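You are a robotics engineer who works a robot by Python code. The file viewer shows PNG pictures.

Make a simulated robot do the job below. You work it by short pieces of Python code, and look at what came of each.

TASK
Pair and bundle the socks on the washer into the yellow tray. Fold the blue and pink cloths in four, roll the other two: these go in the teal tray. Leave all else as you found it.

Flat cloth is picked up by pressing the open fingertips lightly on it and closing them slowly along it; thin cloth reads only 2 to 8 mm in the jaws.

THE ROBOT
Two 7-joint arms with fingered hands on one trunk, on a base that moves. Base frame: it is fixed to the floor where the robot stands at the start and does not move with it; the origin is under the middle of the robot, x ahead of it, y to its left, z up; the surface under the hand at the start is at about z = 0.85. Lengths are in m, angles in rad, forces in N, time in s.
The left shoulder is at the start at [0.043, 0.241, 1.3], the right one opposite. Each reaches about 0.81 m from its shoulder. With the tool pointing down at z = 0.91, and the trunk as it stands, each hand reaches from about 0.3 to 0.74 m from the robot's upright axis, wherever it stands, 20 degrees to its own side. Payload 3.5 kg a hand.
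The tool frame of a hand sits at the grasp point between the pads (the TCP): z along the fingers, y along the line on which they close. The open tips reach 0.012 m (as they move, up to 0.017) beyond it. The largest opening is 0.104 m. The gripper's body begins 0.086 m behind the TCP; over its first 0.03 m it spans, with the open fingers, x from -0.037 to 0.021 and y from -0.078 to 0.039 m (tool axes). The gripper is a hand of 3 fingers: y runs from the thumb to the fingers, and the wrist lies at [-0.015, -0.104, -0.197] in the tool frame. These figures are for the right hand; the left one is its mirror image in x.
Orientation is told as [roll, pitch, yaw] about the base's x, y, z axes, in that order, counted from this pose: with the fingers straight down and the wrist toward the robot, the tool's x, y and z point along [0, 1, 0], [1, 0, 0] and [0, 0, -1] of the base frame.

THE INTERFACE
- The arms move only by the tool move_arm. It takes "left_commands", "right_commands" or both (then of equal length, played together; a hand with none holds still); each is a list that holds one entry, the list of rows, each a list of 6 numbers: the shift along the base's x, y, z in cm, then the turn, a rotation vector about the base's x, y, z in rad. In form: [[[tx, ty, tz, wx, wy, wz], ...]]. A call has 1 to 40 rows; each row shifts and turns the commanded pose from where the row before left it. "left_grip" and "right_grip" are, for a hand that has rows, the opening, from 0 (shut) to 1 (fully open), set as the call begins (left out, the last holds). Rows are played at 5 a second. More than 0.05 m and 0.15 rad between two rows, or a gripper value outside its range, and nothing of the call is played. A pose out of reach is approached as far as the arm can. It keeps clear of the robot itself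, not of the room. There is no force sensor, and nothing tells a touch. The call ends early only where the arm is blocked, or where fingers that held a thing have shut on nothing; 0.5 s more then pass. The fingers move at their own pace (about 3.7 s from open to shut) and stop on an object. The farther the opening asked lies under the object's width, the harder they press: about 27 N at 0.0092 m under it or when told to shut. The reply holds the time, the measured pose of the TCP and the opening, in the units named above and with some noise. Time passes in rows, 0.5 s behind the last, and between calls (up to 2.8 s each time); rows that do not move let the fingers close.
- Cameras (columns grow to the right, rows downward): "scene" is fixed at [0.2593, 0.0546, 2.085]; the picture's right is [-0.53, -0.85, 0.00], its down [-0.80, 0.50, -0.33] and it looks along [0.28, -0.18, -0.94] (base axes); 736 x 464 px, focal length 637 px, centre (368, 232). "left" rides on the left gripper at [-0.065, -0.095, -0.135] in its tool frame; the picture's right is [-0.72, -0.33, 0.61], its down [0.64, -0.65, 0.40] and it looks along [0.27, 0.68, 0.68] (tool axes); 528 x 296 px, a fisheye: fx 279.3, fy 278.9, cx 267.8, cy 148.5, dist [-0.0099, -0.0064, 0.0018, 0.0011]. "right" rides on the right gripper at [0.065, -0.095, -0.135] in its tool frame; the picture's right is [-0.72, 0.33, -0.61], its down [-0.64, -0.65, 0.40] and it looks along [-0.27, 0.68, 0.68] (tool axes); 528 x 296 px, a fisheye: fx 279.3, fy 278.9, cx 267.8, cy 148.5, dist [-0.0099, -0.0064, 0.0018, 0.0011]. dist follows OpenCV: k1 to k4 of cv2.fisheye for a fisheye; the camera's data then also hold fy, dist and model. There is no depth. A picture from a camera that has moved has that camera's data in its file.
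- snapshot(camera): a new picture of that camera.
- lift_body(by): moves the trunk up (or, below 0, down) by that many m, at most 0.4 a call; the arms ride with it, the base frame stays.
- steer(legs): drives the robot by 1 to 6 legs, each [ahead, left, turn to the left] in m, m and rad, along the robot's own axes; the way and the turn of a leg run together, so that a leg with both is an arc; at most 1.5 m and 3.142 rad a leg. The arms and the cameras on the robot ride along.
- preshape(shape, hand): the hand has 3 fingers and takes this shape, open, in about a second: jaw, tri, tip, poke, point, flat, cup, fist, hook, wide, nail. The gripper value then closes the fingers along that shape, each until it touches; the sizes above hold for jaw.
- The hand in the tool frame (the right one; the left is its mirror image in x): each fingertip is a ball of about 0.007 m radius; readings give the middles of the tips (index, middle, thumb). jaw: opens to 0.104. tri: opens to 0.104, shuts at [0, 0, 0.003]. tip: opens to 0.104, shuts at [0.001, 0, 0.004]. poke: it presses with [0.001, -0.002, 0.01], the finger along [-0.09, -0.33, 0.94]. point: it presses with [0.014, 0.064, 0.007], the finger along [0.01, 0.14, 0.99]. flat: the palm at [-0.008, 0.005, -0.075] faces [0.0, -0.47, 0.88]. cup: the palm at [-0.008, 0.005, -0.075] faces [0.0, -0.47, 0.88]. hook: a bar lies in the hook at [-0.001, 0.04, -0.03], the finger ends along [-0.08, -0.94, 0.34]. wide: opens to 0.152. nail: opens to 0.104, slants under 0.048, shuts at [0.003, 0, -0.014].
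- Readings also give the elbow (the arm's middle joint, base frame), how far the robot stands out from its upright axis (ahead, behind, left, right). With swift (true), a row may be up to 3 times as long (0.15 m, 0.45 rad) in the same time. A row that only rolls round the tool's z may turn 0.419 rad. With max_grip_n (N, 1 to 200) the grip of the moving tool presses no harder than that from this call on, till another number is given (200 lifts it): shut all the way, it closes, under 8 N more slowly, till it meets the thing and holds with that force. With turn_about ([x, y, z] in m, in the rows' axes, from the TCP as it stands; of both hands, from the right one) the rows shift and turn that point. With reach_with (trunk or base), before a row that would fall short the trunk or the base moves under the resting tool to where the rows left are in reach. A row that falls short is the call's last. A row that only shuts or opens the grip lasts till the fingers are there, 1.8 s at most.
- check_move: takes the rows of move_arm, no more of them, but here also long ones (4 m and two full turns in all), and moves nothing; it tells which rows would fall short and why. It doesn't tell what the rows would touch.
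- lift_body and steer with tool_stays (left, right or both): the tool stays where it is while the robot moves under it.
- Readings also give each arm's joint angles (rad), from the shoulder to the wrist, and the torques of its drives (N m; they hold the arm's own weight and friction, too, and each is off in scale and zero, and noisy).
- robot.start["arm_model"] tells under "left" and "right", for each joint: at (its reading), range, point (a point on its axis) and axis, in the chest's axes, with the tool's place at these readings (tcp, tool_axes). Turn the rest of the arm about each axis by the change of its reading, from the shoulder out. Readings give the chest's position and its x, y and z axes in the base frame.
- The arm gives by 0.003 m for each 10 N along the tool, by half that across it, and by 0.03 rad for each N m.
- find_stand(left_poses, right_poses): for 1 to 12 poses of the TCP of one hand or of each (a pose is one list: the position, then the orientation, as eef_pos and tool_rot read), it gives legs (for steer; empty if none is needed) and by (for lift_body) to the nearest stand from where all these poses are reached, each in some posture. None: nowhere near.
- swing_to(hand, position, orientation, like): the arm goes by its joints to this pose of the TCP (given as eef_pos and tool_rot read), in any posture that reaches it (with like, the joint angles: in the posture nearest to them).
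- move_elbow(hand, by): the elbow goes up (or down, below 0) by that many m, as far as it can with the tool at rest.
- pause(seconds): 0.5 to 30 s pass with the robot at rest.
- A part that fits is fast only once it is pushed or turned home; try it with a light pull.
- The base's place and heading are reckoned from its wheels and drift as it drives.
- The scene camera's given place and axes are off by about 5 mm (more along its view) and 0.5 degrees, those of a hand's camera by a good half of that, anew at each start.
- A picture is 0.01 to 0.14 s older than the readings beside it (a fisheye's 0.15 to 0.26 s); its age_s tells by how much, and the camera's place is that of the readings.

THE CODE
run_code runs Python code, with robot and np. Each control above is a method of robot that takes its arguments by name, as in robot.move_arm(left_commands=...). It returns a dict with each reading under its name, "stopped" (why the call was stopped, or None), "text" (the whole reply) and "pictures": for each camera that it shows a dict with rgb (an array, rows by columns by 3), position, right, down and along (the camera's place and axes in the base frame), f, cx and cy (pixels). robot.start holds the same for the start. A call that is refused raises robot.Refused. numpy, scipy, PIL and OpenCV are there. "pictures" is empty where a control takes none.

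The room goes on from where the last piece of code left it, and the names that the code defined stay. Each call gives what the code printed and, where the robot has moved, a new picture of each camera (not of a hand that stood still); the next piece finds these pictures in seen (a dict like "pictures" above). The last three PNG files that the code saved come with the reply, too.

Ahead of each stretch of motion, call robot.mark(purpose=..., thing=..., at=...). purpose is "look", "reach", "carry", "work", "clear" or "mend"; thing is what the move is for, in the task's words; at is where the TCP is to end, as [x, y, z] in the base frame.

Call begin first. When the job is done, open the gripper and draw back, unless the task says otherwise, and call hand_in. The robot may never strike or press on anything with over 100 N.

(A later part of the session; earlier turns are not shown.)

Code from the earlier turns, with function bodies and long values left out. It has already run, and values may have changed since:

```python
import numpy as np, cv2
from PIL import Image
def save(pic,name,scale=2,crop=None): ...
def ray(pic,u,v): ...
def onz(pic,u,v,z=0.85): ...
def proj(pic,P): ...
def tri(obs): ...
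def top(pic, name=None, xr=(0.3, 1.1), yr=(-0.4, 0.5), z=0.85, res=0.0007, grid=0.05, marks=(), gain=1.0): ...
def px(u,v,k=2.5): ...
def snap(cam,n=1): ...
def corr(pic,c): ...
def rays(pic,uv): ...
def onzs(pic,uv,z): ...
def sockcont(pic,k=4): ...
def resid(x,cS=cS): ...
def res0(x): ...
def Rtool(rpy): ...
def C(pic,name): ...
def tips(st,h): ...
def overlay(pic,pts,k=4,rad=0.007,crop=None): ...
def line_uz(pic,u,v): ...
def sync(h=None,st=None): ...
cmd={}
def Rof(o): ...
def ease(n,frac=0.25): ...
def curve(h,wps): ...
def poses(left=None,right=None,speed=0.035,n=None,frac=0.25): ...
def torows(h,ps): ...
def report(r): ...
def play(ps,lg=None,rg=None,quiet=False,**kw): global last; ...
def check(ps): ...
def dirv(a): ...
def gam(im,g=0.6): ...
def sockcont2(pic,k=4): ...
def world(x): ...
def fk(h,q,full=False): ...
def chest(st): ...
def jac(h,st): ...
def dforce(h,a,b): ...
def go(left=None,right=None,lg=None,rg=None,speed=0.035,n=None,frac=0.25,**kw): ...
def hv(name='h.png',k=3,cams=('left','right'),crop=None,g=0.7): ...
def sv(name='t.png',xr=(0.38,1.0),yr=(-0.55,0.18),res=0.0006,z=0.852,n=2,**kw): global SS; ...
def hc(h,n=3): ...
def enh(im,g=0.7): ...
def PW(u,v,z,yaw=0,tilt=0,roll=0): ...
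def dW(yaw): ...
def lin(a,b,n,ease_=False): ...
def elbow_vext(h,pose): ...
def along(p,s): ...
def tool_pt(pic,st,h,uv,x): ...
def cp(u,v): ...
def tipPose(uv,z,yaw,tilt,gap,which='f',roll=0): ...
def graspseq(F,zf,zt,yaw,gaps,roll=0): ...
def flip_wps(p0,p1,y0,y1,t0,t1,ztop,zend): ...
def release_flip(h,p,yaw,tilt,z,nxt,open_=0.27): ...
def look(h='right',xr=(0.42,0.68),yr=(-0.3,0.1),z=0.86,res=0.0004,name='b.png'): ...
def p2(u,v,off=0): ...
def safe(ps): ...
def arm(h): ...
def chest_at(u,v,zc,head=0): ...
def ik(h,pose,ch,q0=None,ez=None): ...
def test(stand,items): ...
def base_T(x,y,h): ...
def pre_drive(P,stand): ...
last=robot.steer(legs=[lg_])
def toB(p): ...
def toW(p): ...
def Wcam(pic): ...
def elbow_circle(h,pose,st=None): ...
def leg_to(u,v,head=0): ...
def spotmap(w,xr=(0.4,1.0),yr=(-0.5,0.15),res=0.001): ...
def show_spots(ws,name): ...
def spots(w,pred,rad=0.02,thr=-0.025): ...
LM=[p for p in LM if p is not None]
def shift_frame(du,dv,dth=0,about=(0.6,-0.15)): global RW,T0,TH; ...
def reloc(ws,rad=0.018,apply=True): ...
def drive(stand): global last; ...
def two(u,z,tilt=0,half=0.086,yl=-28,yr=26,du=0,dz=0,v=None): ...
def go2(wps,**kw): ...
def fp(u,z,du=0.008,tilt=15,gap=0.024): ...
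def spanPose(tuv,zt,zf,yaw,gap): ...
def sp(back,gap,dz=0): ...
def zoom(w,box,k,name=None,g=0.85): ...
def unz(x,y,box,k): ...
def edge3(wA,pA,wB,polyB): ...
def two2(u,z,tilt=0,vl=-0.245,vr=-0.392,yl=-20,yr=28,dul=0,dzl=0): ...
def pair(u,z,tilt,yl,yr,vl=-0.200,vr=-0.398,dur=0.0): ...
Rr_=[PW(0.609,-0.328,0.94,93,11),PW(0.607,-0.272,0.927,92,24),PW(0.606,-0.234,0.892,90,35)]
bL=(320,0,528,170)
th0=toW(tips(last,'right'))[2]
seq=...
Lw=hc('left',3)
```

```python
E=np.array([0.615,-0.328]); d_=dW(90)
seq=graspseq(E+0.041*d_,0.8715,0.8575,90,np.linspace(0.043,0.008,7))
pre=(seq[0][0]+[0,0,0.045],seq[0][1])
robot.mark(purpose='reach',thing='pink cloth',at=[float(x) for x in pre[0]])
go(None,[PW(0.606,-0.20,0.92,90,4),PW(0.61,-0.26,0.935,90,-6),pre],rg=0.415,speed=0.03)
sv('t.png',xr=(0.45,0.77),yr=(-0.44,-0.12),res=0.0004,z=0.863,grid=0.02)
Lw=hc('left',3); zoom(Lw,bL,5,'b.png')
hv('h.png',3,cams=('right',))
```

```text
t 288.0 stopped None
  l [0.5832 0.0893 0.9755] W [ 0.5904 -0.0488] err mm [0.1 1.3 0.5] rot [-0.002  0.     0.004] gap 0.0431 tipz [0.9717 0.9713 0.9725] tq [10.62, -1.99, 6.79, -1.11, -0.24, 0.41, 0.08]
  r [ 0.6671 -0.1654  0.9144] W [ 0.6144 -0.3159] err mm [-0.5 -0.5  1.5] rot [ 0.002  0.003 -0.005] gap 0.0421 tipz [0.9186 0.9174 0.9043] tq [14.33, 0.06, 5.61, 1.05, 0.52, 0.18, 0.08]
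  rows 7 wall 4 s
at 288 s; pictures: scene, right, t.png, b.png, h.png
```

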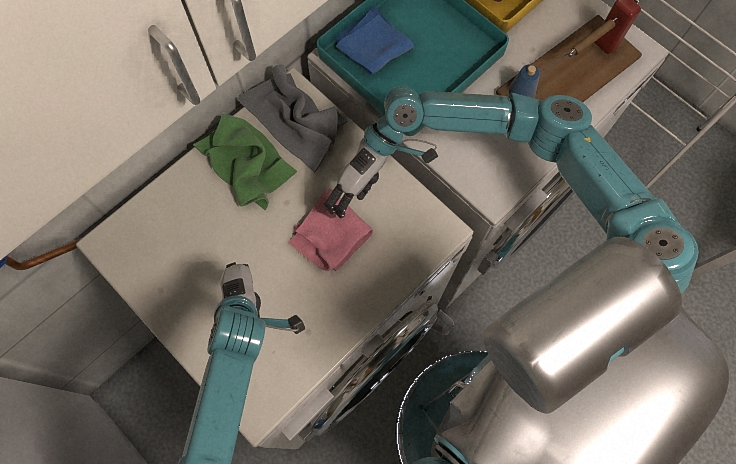

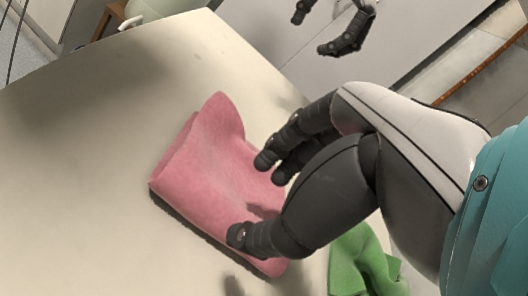

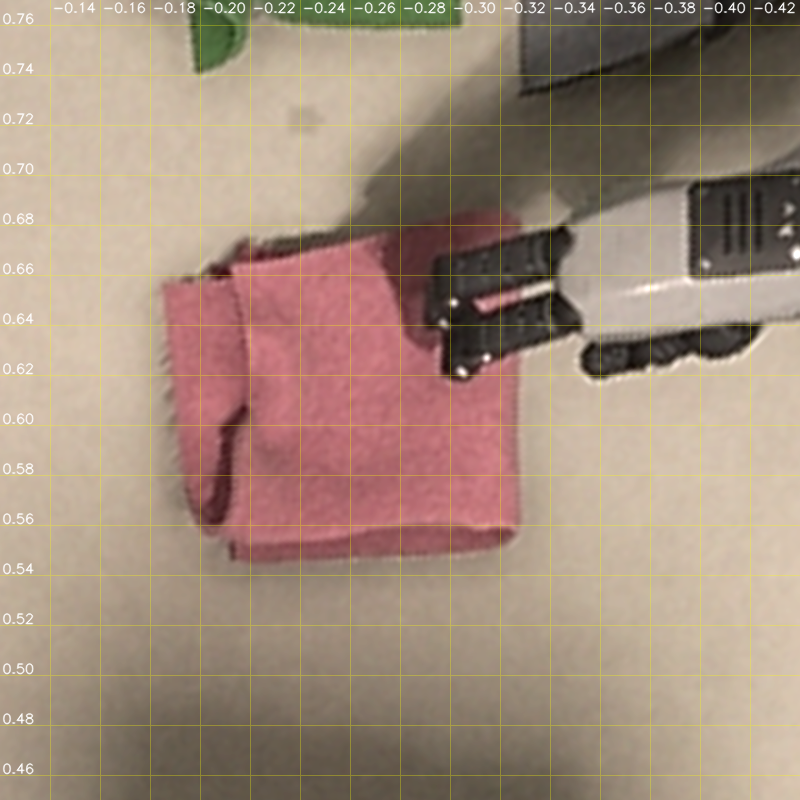

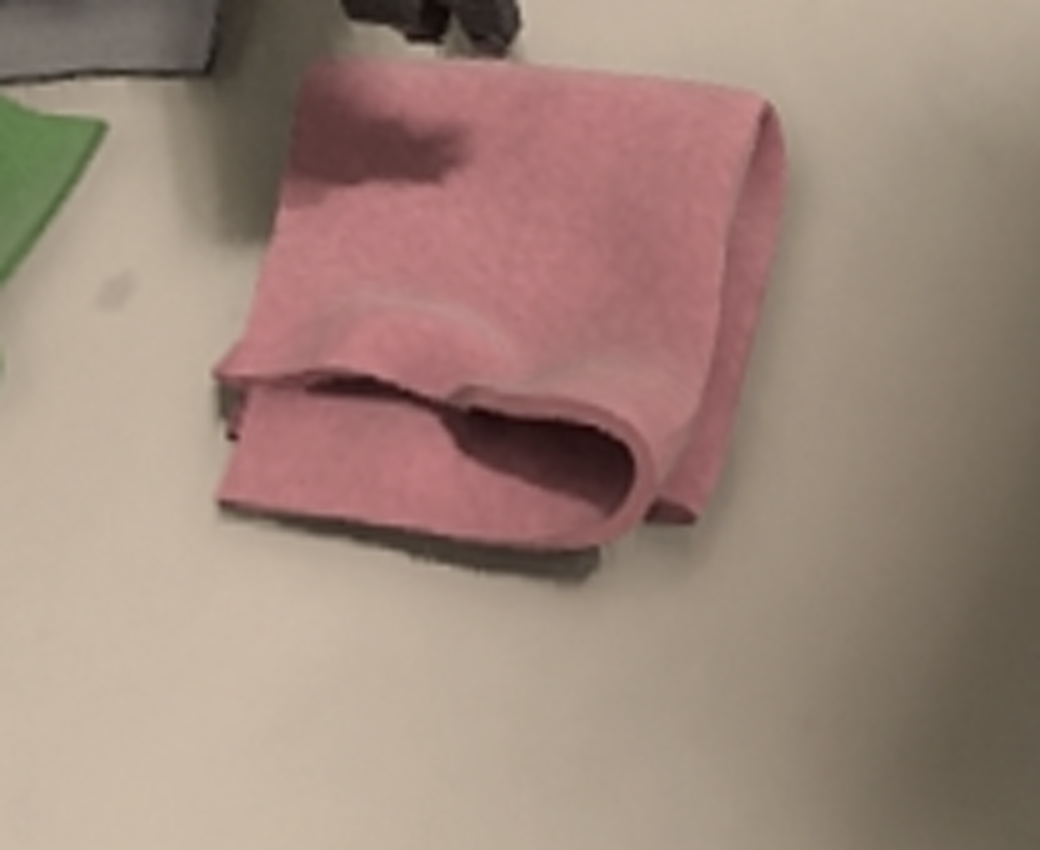

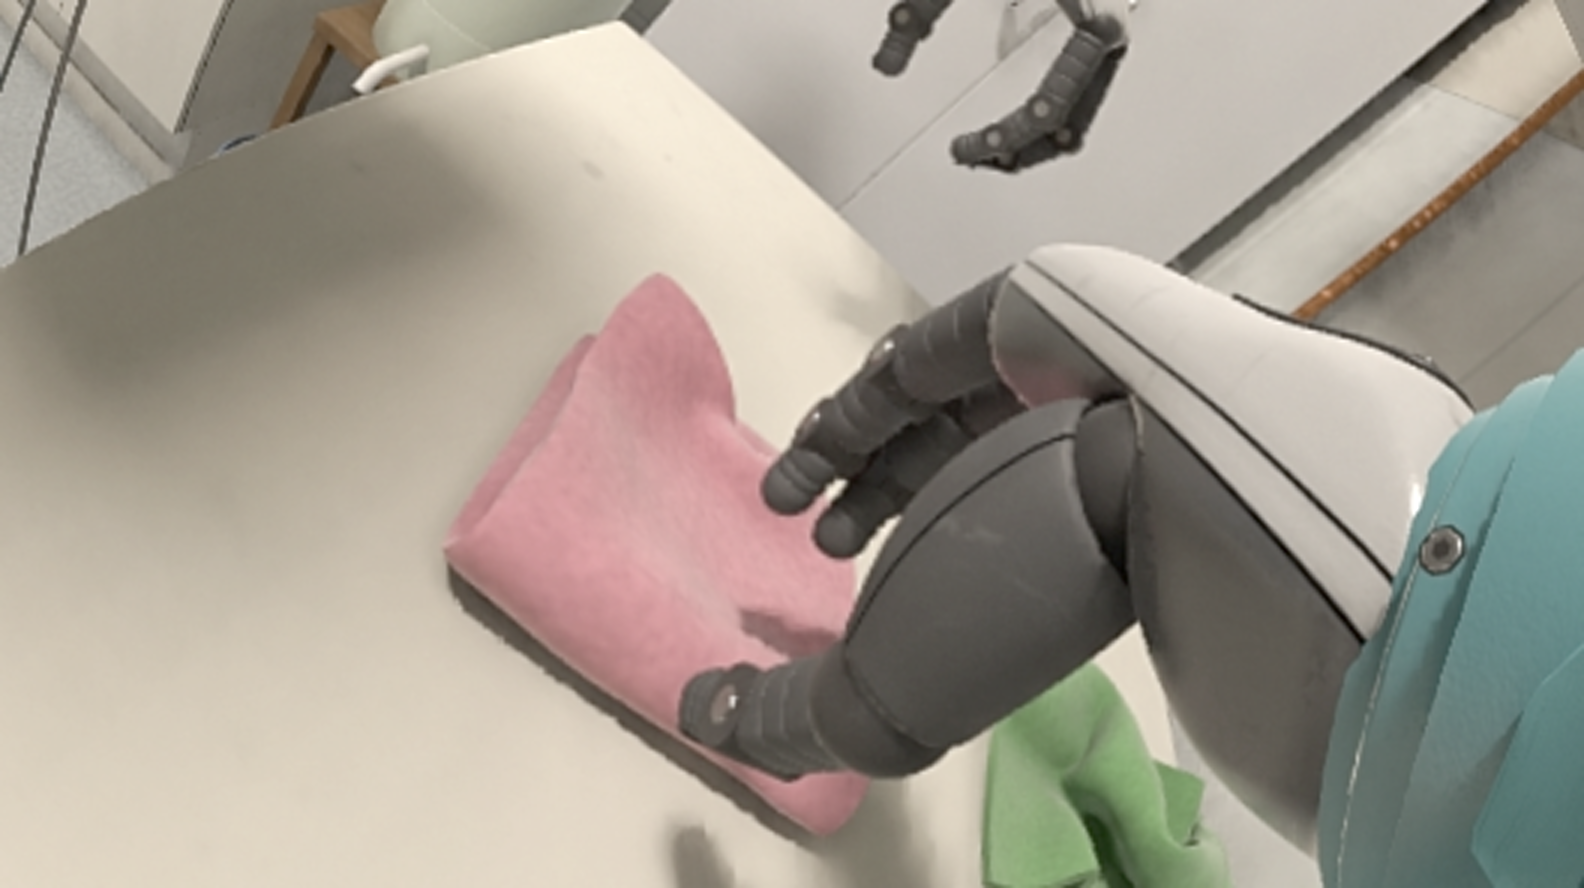

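```python
E=np.array([0.617,-0.328]); d_=dW(90)
seq=graspseq(E+0.042*d_,0.8708,0.8572,90,np.linspace(0.043,0.012,7))
print([round(float(np.degrees(np.arcsin(-(P_[1][2,1])))),1) for P_ in seq])
robot.mark(purpose='reach',thing='pink cloth',at=[float(x) for x in seq[-1][0]])
play(safe({'right':lin(cmd['right'],seq[0],4,True)}),quiet=True)
play(safe({'right':seq[1:]+[seq[-1]]*2}),rg=0,max_grip_n=14)
print(last['right_fingertips'])
Lw=hc('left',3); zoom(Lw,bL,5,'b.png')
hv('h.png',3,cams=('right',))
```

```text
[-13.8, -15.2, -16.9, -19.1, -20.5, -20.5, -20.5]
t 291.4 stopped None
  l [0.5829 0.0892 0.9756] W [ 0.5901 -0.0488] err mm [-0.2  1.2  0.6] rot [-0.002  0.     0.004] gap 0.0431 tipz [0.9718 0.9714 0.9726] tq [10.73, -1.83, 6.77, -1.08, -0.25, 0.42, 0.04]
  r [ 0.6645 -0.1484  0.8723] W [ 0.6157 -0.2987] err mm [-1.4  0.4  2.8] rot [ 0.001  0.002 -0.003] gap 0.0057 tipz [0.8714 0.8714 0.8624] tq [12.05, 0.97, 4.33, 1.31, 0.14, -0.01, -0.04]
  rows 8 wall 11 s
[[0.0064, 0.0082, 0.004], [-0.0115, 0.008, 0.0039], [-0.0002, -0.0172, 0.0041]]
at 291 s; pictures: scene, right, b.png, h.png
```

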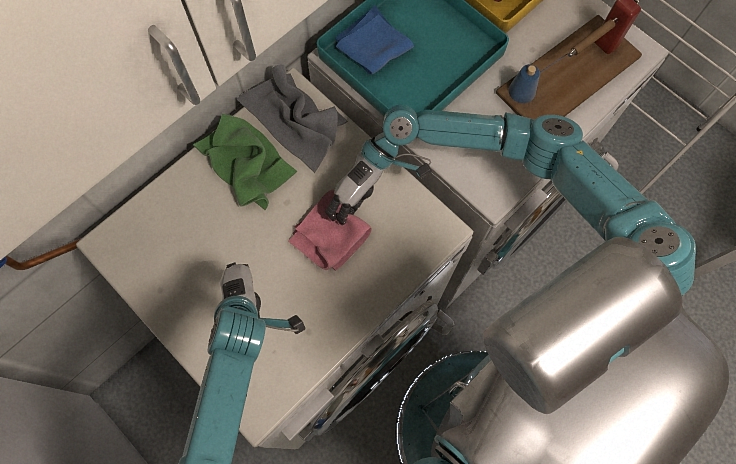

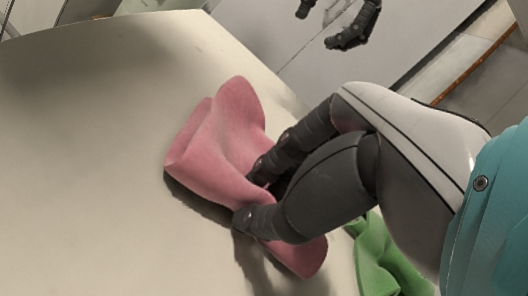

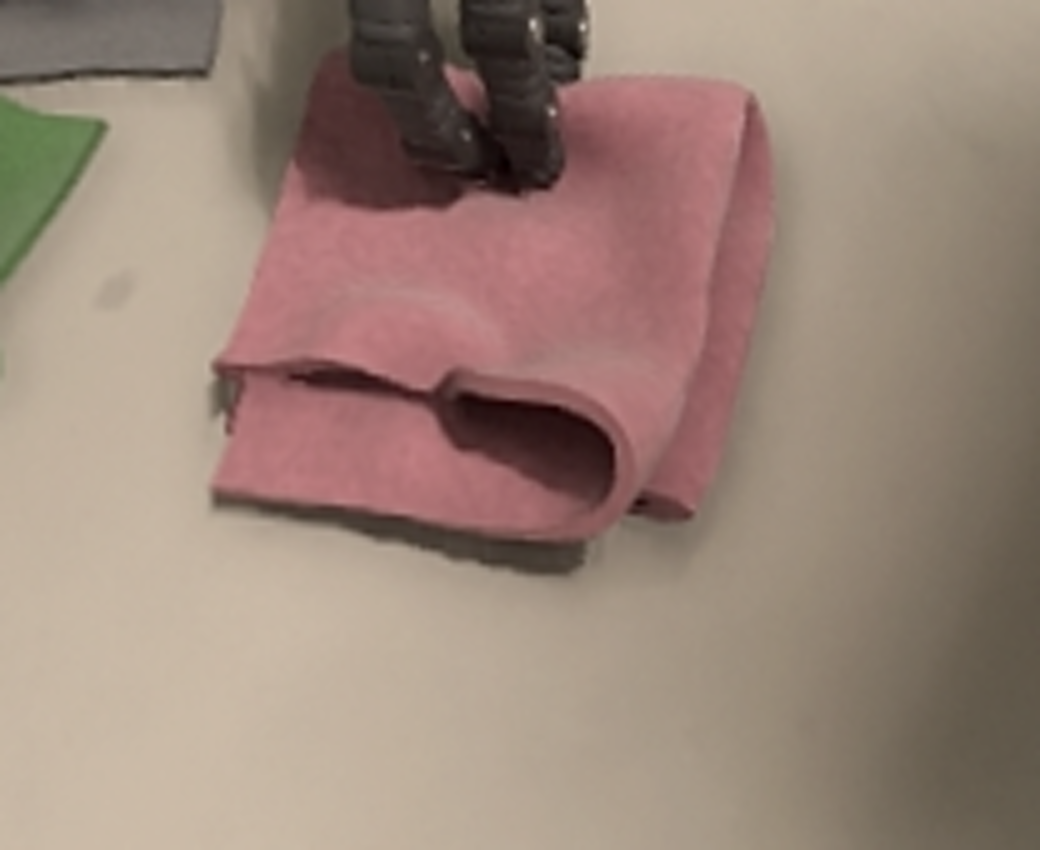

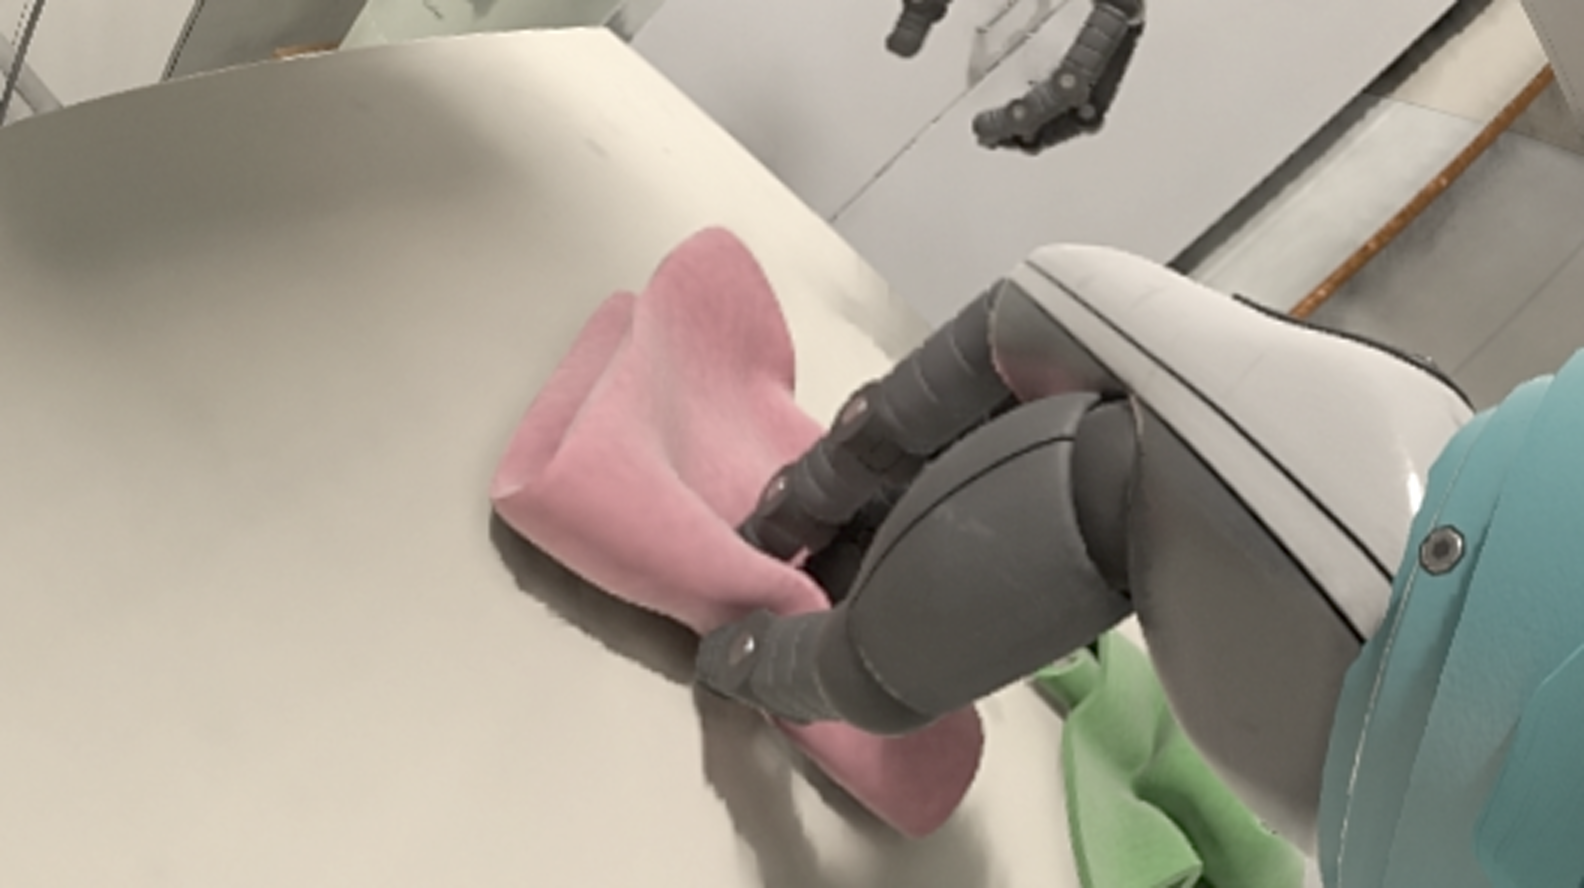

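```python
Rr_=[PW(0.617,-0.292,0.91,90,-28),PW(0.62,-0.28,0.97,85,-36),PW(0.64,-0.33,1.035,60,-36),PW(0.70,-0.45,1.055,25,-36),PW(0.74,-0.535,1.055,0,-36)]
robot.mark(purpose='carry',thing='pink cloth',at=[float(x) for x in PW(0.785,-0.775,0.879)[0]])
go(None,Rr_,speed=0.03)
print(last['right_fingertips'],toW(last['right_elbow']),last['stands out'])
hv('h.png',2)
```

```text
t 296.2 stopped None
  l [0.5832 0.0893 0.9755] W [ 0.5904 -0.0488] err mm [0.1 1.3 0.5] rot [-0.002  0.     0.004] gap 0.0431 tipz [0.9717 0.9713 0.9725] tq [10.46, -1.61, 6.92, -1.25, -0.21, 0.47, 0.05]
  r [ 0.8379 -0.3512  1.0561] W [ 0.7386 -0.5356] err mm [-1.3 -0.9  1.1] rot [0.    0.006 0.004] gap 0.0042 tipz [1.0572 1.0574 1.0469] tq [11.38, 2.85, 6.52, 0.93, -0.55, 0.46, 0.02]
  rows 22 wall 27 s
[[0.0069, 0.0054, 0.0025], [-0.0116, 0.0078, 0.004], [-0.0061, -0.0129, 0.0021]] [ 0.3442 -0.7392  1.083 ] [0.7, 0.24, 0.56, 0.53]
at 296 s; pictures: scene, right, h.png
```

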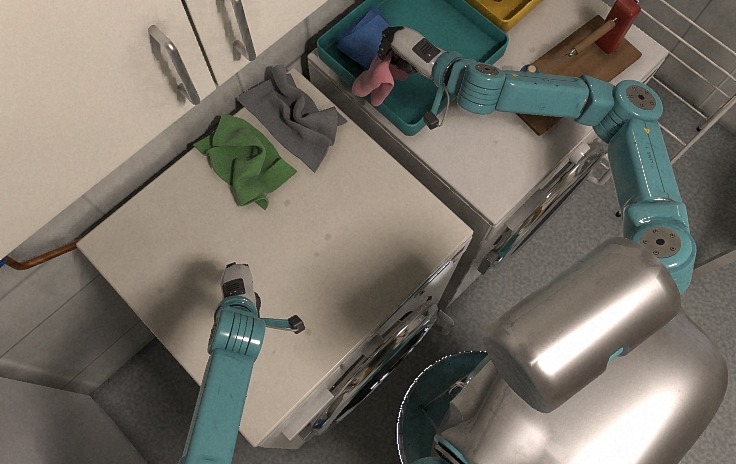

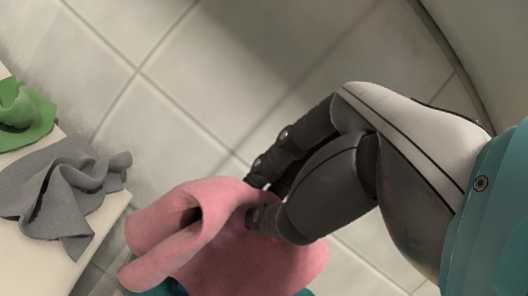

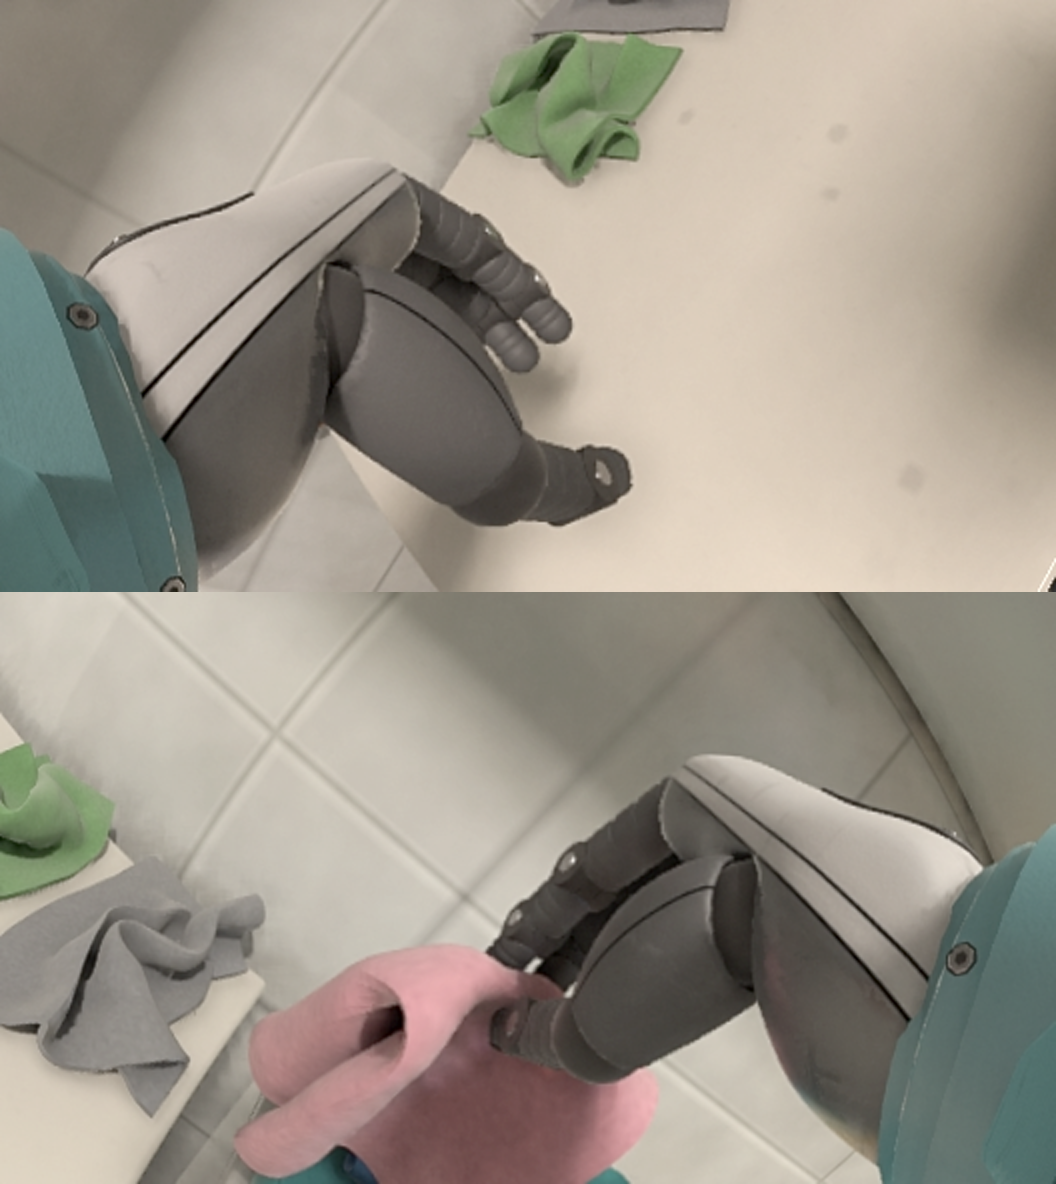

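```python
print(leg_to(0.066,-0.52,0))
drive((0.066,-0.52,1.16,0))
Lw=hc('left',3); reloc([Lw],0.018,apply=False)
hv('h.png',2)
```

```text
[-0.0029588746825246295, -0.2412246204433385, 0.0017388382689216275]
t 299.1 stopped None
  l [ 0.6332 -0.1402  0.9755] W [ 0.5871 -0.2836] err mm [0. 0. 0.] rot [0. 0. 0.] gap 0.0431 tipz [0.9717 0.9713 0.9725] tq [10.35, -1.8, 6.79, -1.21, -0.28, 0.42, 0.06]
  r [ 0.8871 -0.5804  1.0559] W [ 0.7345 -0.7699] err mm [0. 0. 0.] rot [0. 0. 0.] gap 0.0042 tipz [1.057  1.0572 1.0467] tq [11.93, 2.45, 6.44, 1.04, -0.6, 0.46, 0.06]
base [ 0.0667 -0.5134 -0.    ] -0.3288112121173728 elbows [ 0.3084 -0.0245  1.215 ] [ 0.34   -0.9734  1.083 ] [[-0.0058, 0.0283, 0.0038], [0.0108, 0.029, 0.0042], [-0.0002, -0.0303, 0.003]] [[0.0069, 0.0054, 0.0025], [-0.0116, 0.0078, 0.004], [-0.0061, -0.0129, 0.0021]]
no spots
at 301 s; pictures: scene, right, left, h.png
```

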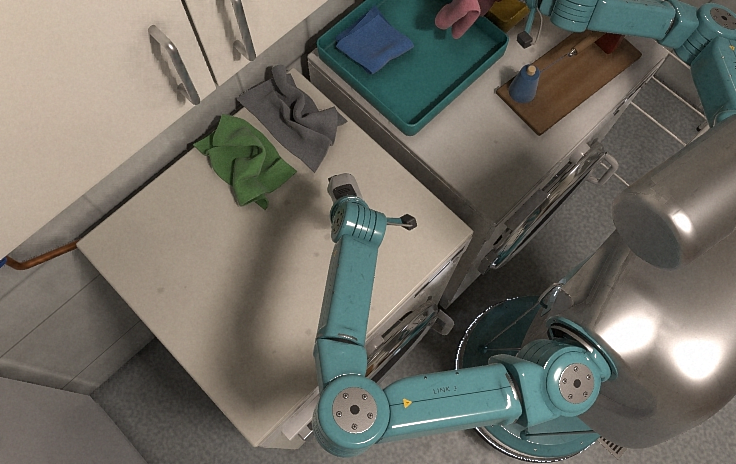

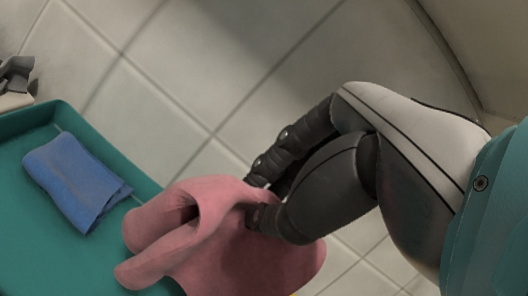

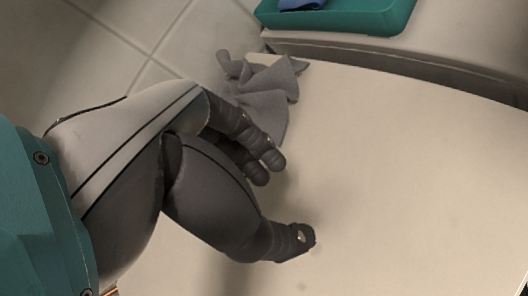

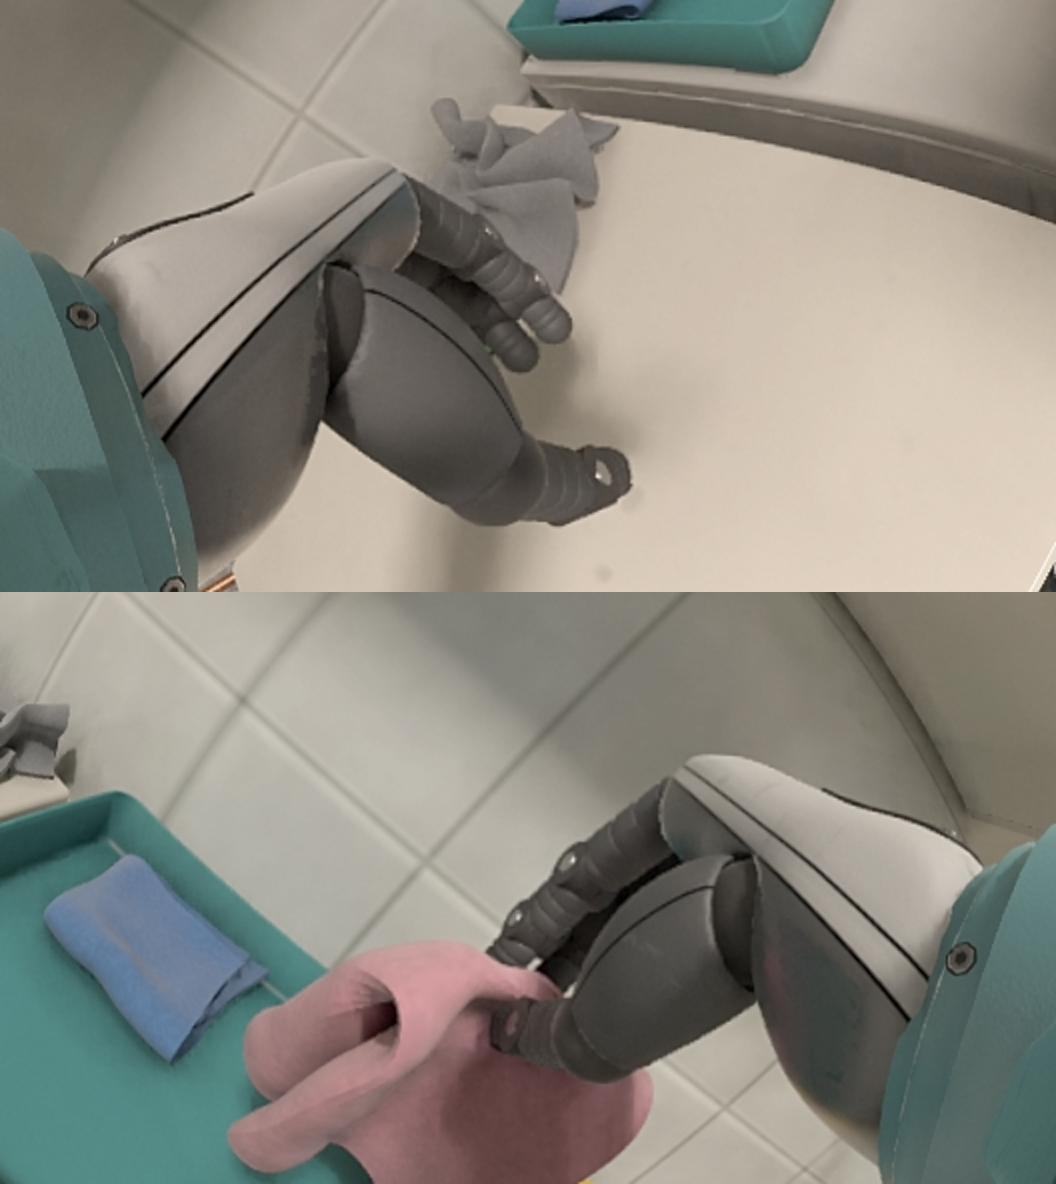

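```python
print(LM)
Lw=hc('left',4); Rw=hc('right',4); SS=Wcam(C(snap('scene',4),'scene'))
e_=dict(Lw); e_['rgb']=enh(Lw['rgb'])
a_=top(e_,None,xr=(0.42,0.98),yr=(-0.62,-0.15),z=0.852,res=0.0008,grid=0.05,marks=LM)
b_=top(SS,None,xr=(0.42,0.98),yr=(-0.62,-0.15),z=0.852,res=0.0008,grid=0.05,marks=LM,gain=1.25)
Image.fromarray(np.hstack([a_,b_])).save('t.png')
a_=top(Rw,None,xr=(0.72,1.0),yr=(-0.8,-0.5),z=0.86,res=0.0005,grid=0.02,gain=1.2)
b_=top(SS,None,xr=(0.72,1.0),yr=(-0.8,-0.5),z=0.86,res=0.0005,grid=0.02,gain=1.25)
Image.fromarray(np.hstack([a_,b_])).save('b.png')
```

```text
[array([ 0.4966, -0.0925]), array([ 0.613 , -0.2536]), array([ 0.6015, -0.2111]), array([ 0.7266, -0.2444]), array([0.7336, 0.0213]), array([ 0.4436, -0.2139]), array([ 0.5147, -0.0185])]
at 301 s; pictures: t.png, b.png
```

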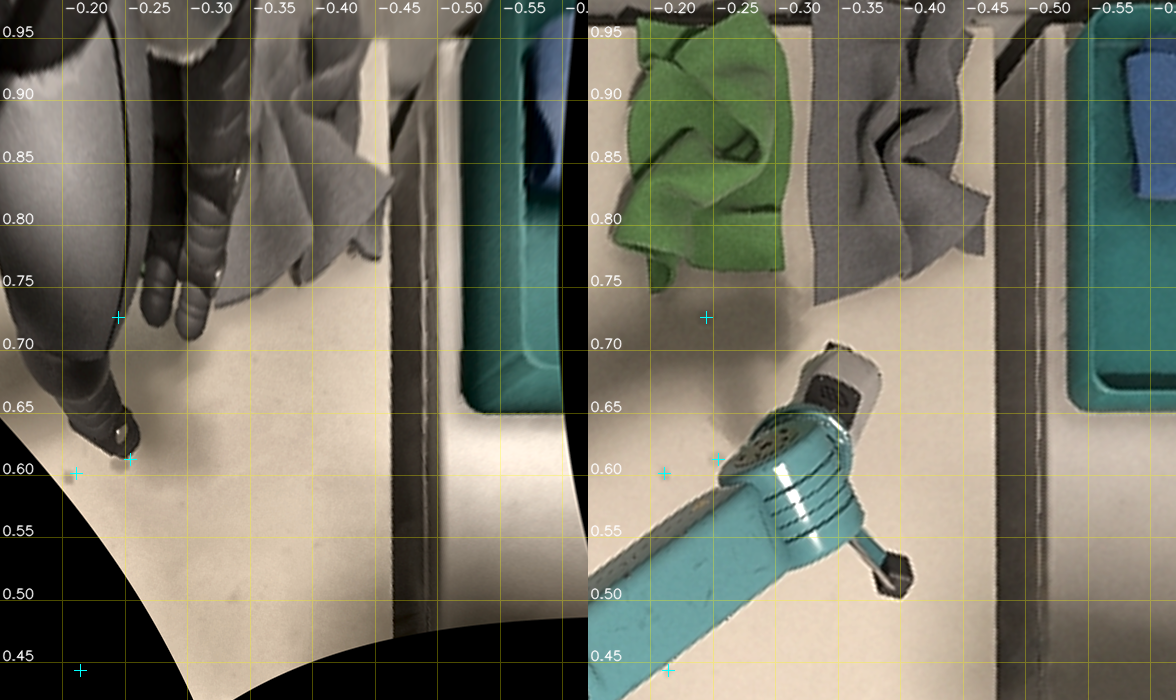

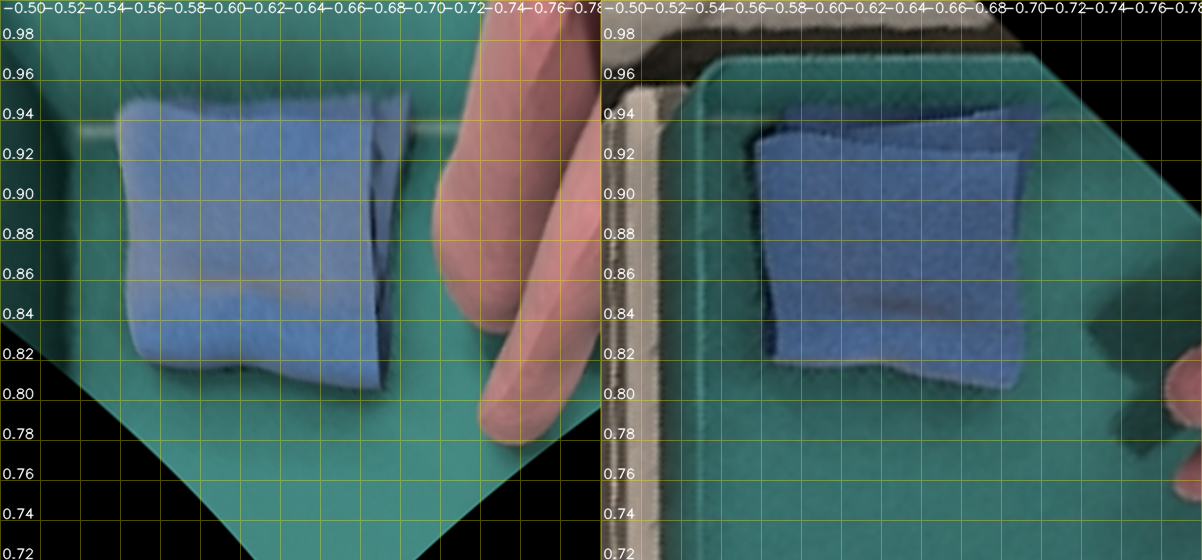

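```python
shift_frame(-0.003,0.009); print(toW(np.r_[last['robot x, y, heading'][:2],0]))
vp=-0.767
Rr_=[PW(0.83,-0.772,1.035,0,-36),PW(0.89,vp,0.995,0,-36),PW(0.872,vp,0.965,0,-36),PW(0.835,vp,0.942,0,-31)]
ps=poses(None,Rr_,0.026); print(check(ps))
def conegap(h,ps,st=(0.069,-0.522,1.16,0)):
    out=[]
    for P_ in ps:
        w_=toW(P_[0]+P_[1]@np.array([-0.015,-0.104,-0.197])); out.append(w_.round(3))
    return out
print(conegap('right',Rr_))
```

```text
[ 0.0697 -0.5224 -0.    ]
every row is in reach
right fingertips at the last pose, as now bent (base frame): [[0.983, -0.539, 0.942], [0.99, -0.556, 0.943], [0.971, -0.555, 0.934]]
[array([ 0.63 , -0.787,  1.133]), array([ 0.69 , -0.782,  1.093]), array([ 0.672, -0.782,  1.063]), array([ 0.644, -0.782,  1.057])]
at 301 s; pictures: scene
```

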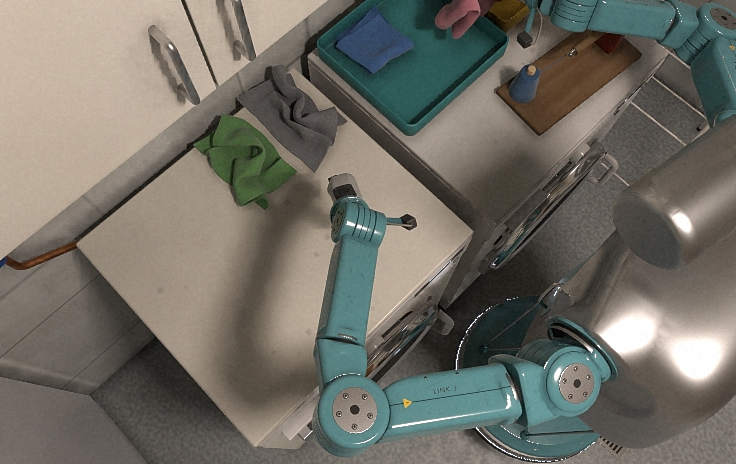

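```python
robot.mark(purpose='carry',thing='pink cloth',at=[float(x) for x in PW(0.79,vp,0.879)[0]])
go(None,Rr_[:3],speed=0.028)
print(toW(last['right_elbow']))
sv('t.png',xr=(0.62,1.0),yr=(-0.9,-0.5),res=0.0005,z=0.865,grid=0.02)
hv('h.png',3,cams=('right',))
```

```text
t 303.3 stopped None
  l [ 0.6331 -0.1402  0.9754] W [ 0.59   -0.2926] err mm [-0.1  0.  -0.1] rot [0. 0. 0.] gap 0.0431 tipz [0.9716 0.9712 0.9724] tq [10.56, -1.52, 6.77, -1.02, -0.25, 0.44, 0.06]
  r [ 1.0154 -0.5383  0.9656] W [ 0.872 -0.767] err mm [ 0.  -0.   0.6] rot [ 0.002  0.001 -0.001] gap 0.0042 tipz [0.9668 0.9669 0.9563] tq [14.97, 1.9, 5.11, 2.3, -0.21, 0.35, 0.05]
  rows 10 wall 11 s
[ 0.409  -0.8797  1.057 ]
at 303 s; pictures: scene, right, t.png, h.png
```

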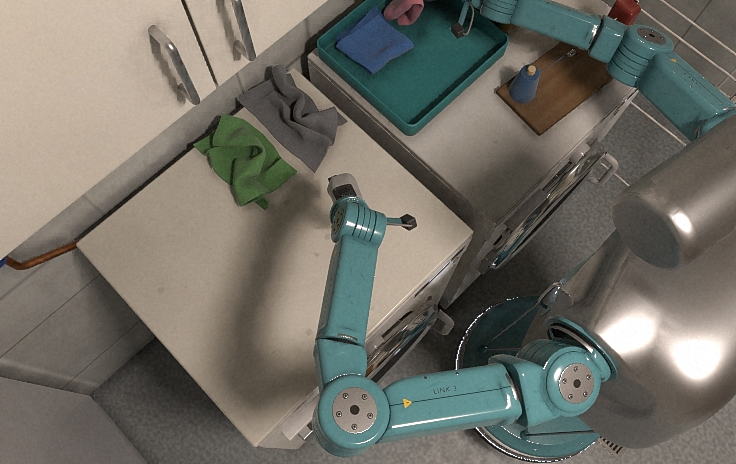

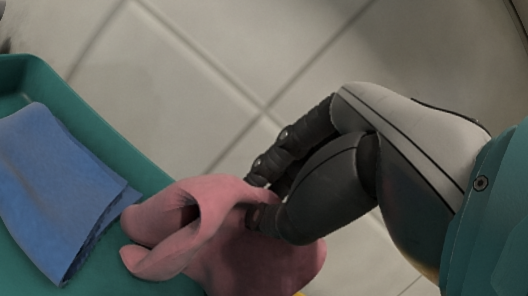

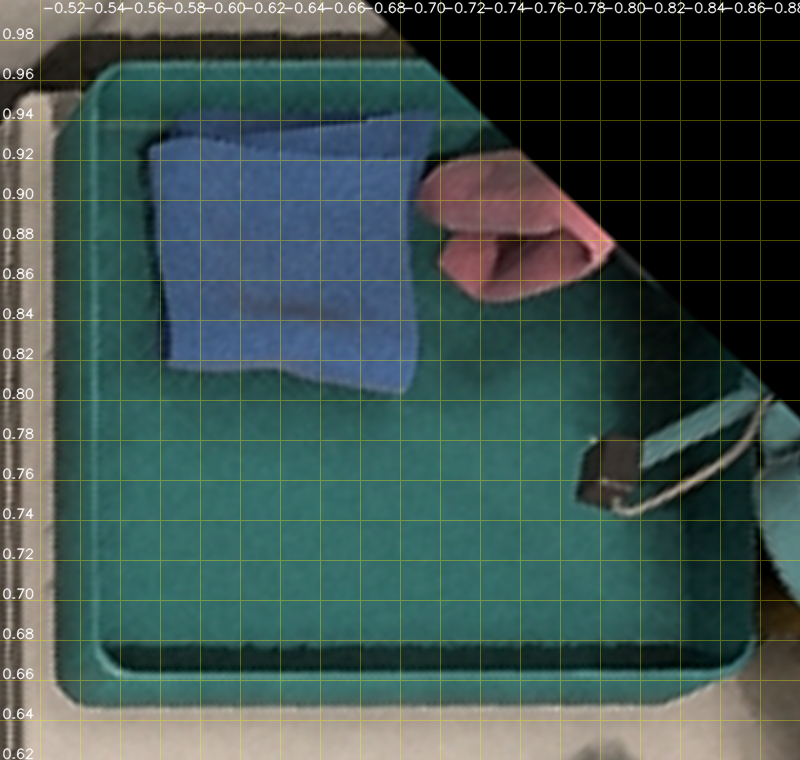

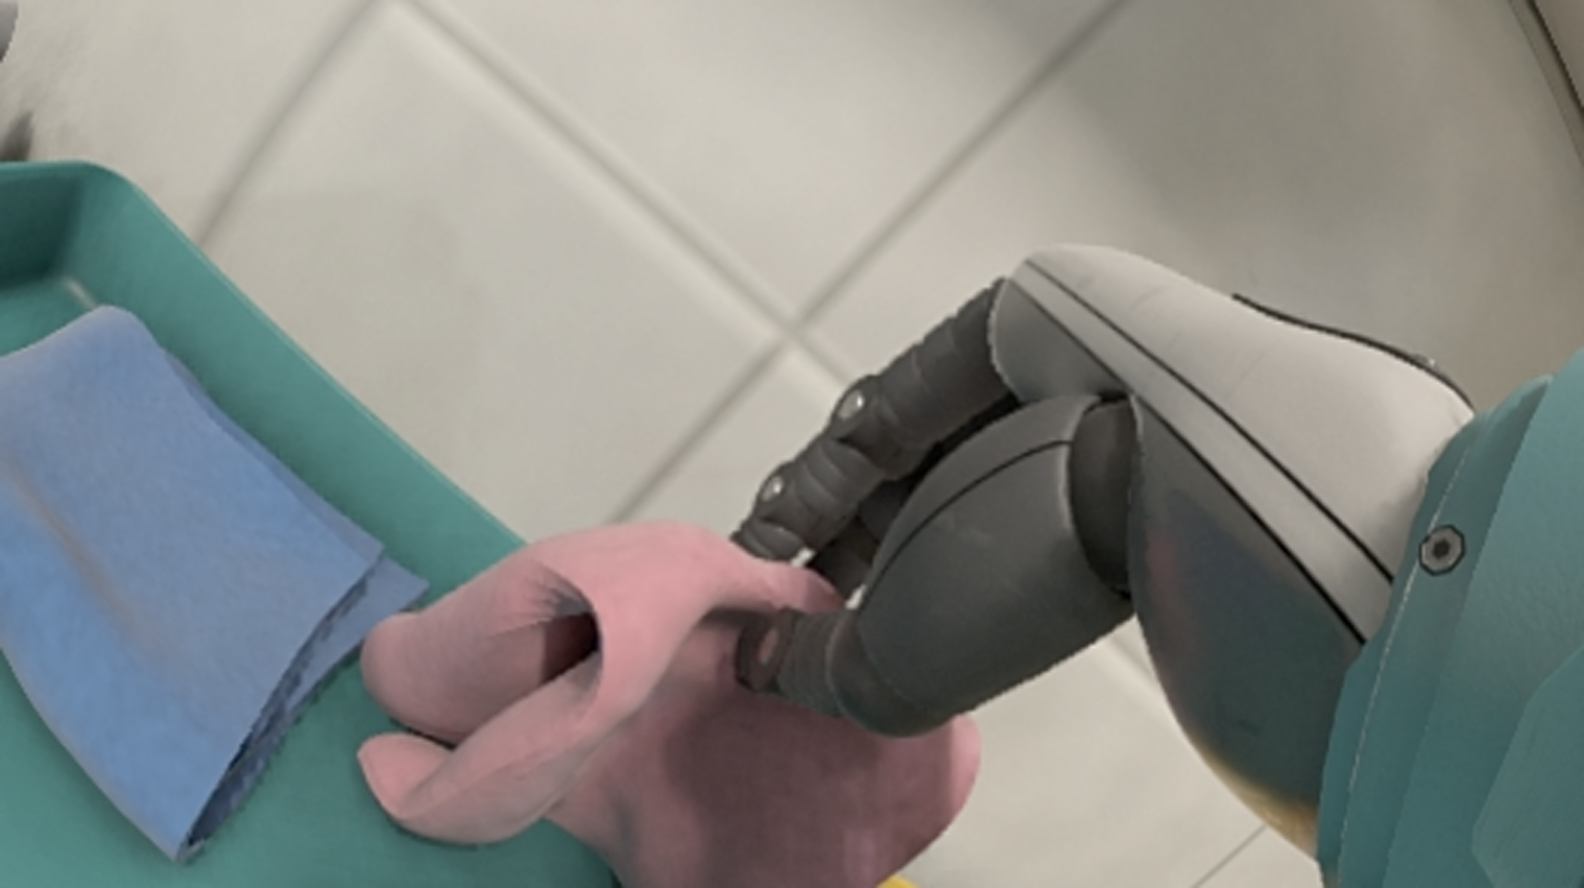

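```python
Rr_=[PW(0.832,vp-0.001,0.94,0,-30),PW(0.797,vp-0.002,0.907,0,-21),PW(0.784,vp-0.002,0.880,0,-15)]
print(conegap('right',Rr_))
go(None,Rr_,speed=0.022)
print(toW(last['right_elbow']),toW(tips(last,'right')))
sv('t.png',xr=(0.62,1.0),yr=(-0.9,-0.5),res=0.0005,z=0.865,grid=0.02)
hv('h.png',3,cams=('right',))
```

```text
[array([ 0.643, -0.783,  1.059]), array([ 0.629, -0.784,  1.054]), array([ 0.633, -0.784,  1.043])]
t 305.5 stopped None
  l [ 0.6329 -0.1404  0.9755] W [ 0.5897 -0.2928] err mm [-0.3 -0.2  0. ] rot [0. 0. 0.] gap 0.0431 tipz [0.9717 0.9713 0.9725] tq [10.24, -1.93, 6.79, -1.22, -0.23, 0.46, 0.06]
  r [ 0.9298 -0.5599  0.8812] W [ 0.7838 -0.7687] err mm [-0.3  0.3  1.2] rot [-0.002 -0.003  0.   ] gap 0.0034 tipz [0.8791 0.8794 0.8757] tq [12.46, 2.36, 4.7, 1.65, -0.16, 0.1, 0.04]
  rows 8 wall 11 s
[ 0.3851 -0.9162  1.047 ] [[ 0.7879 -0.7623  0.8791]
 [ 0.7923 -0.7803  0.8794]
 [ 0.7718 -0.7735  0.8757]]
at 306 s; pictures: scene, right, t.png, h.png
```

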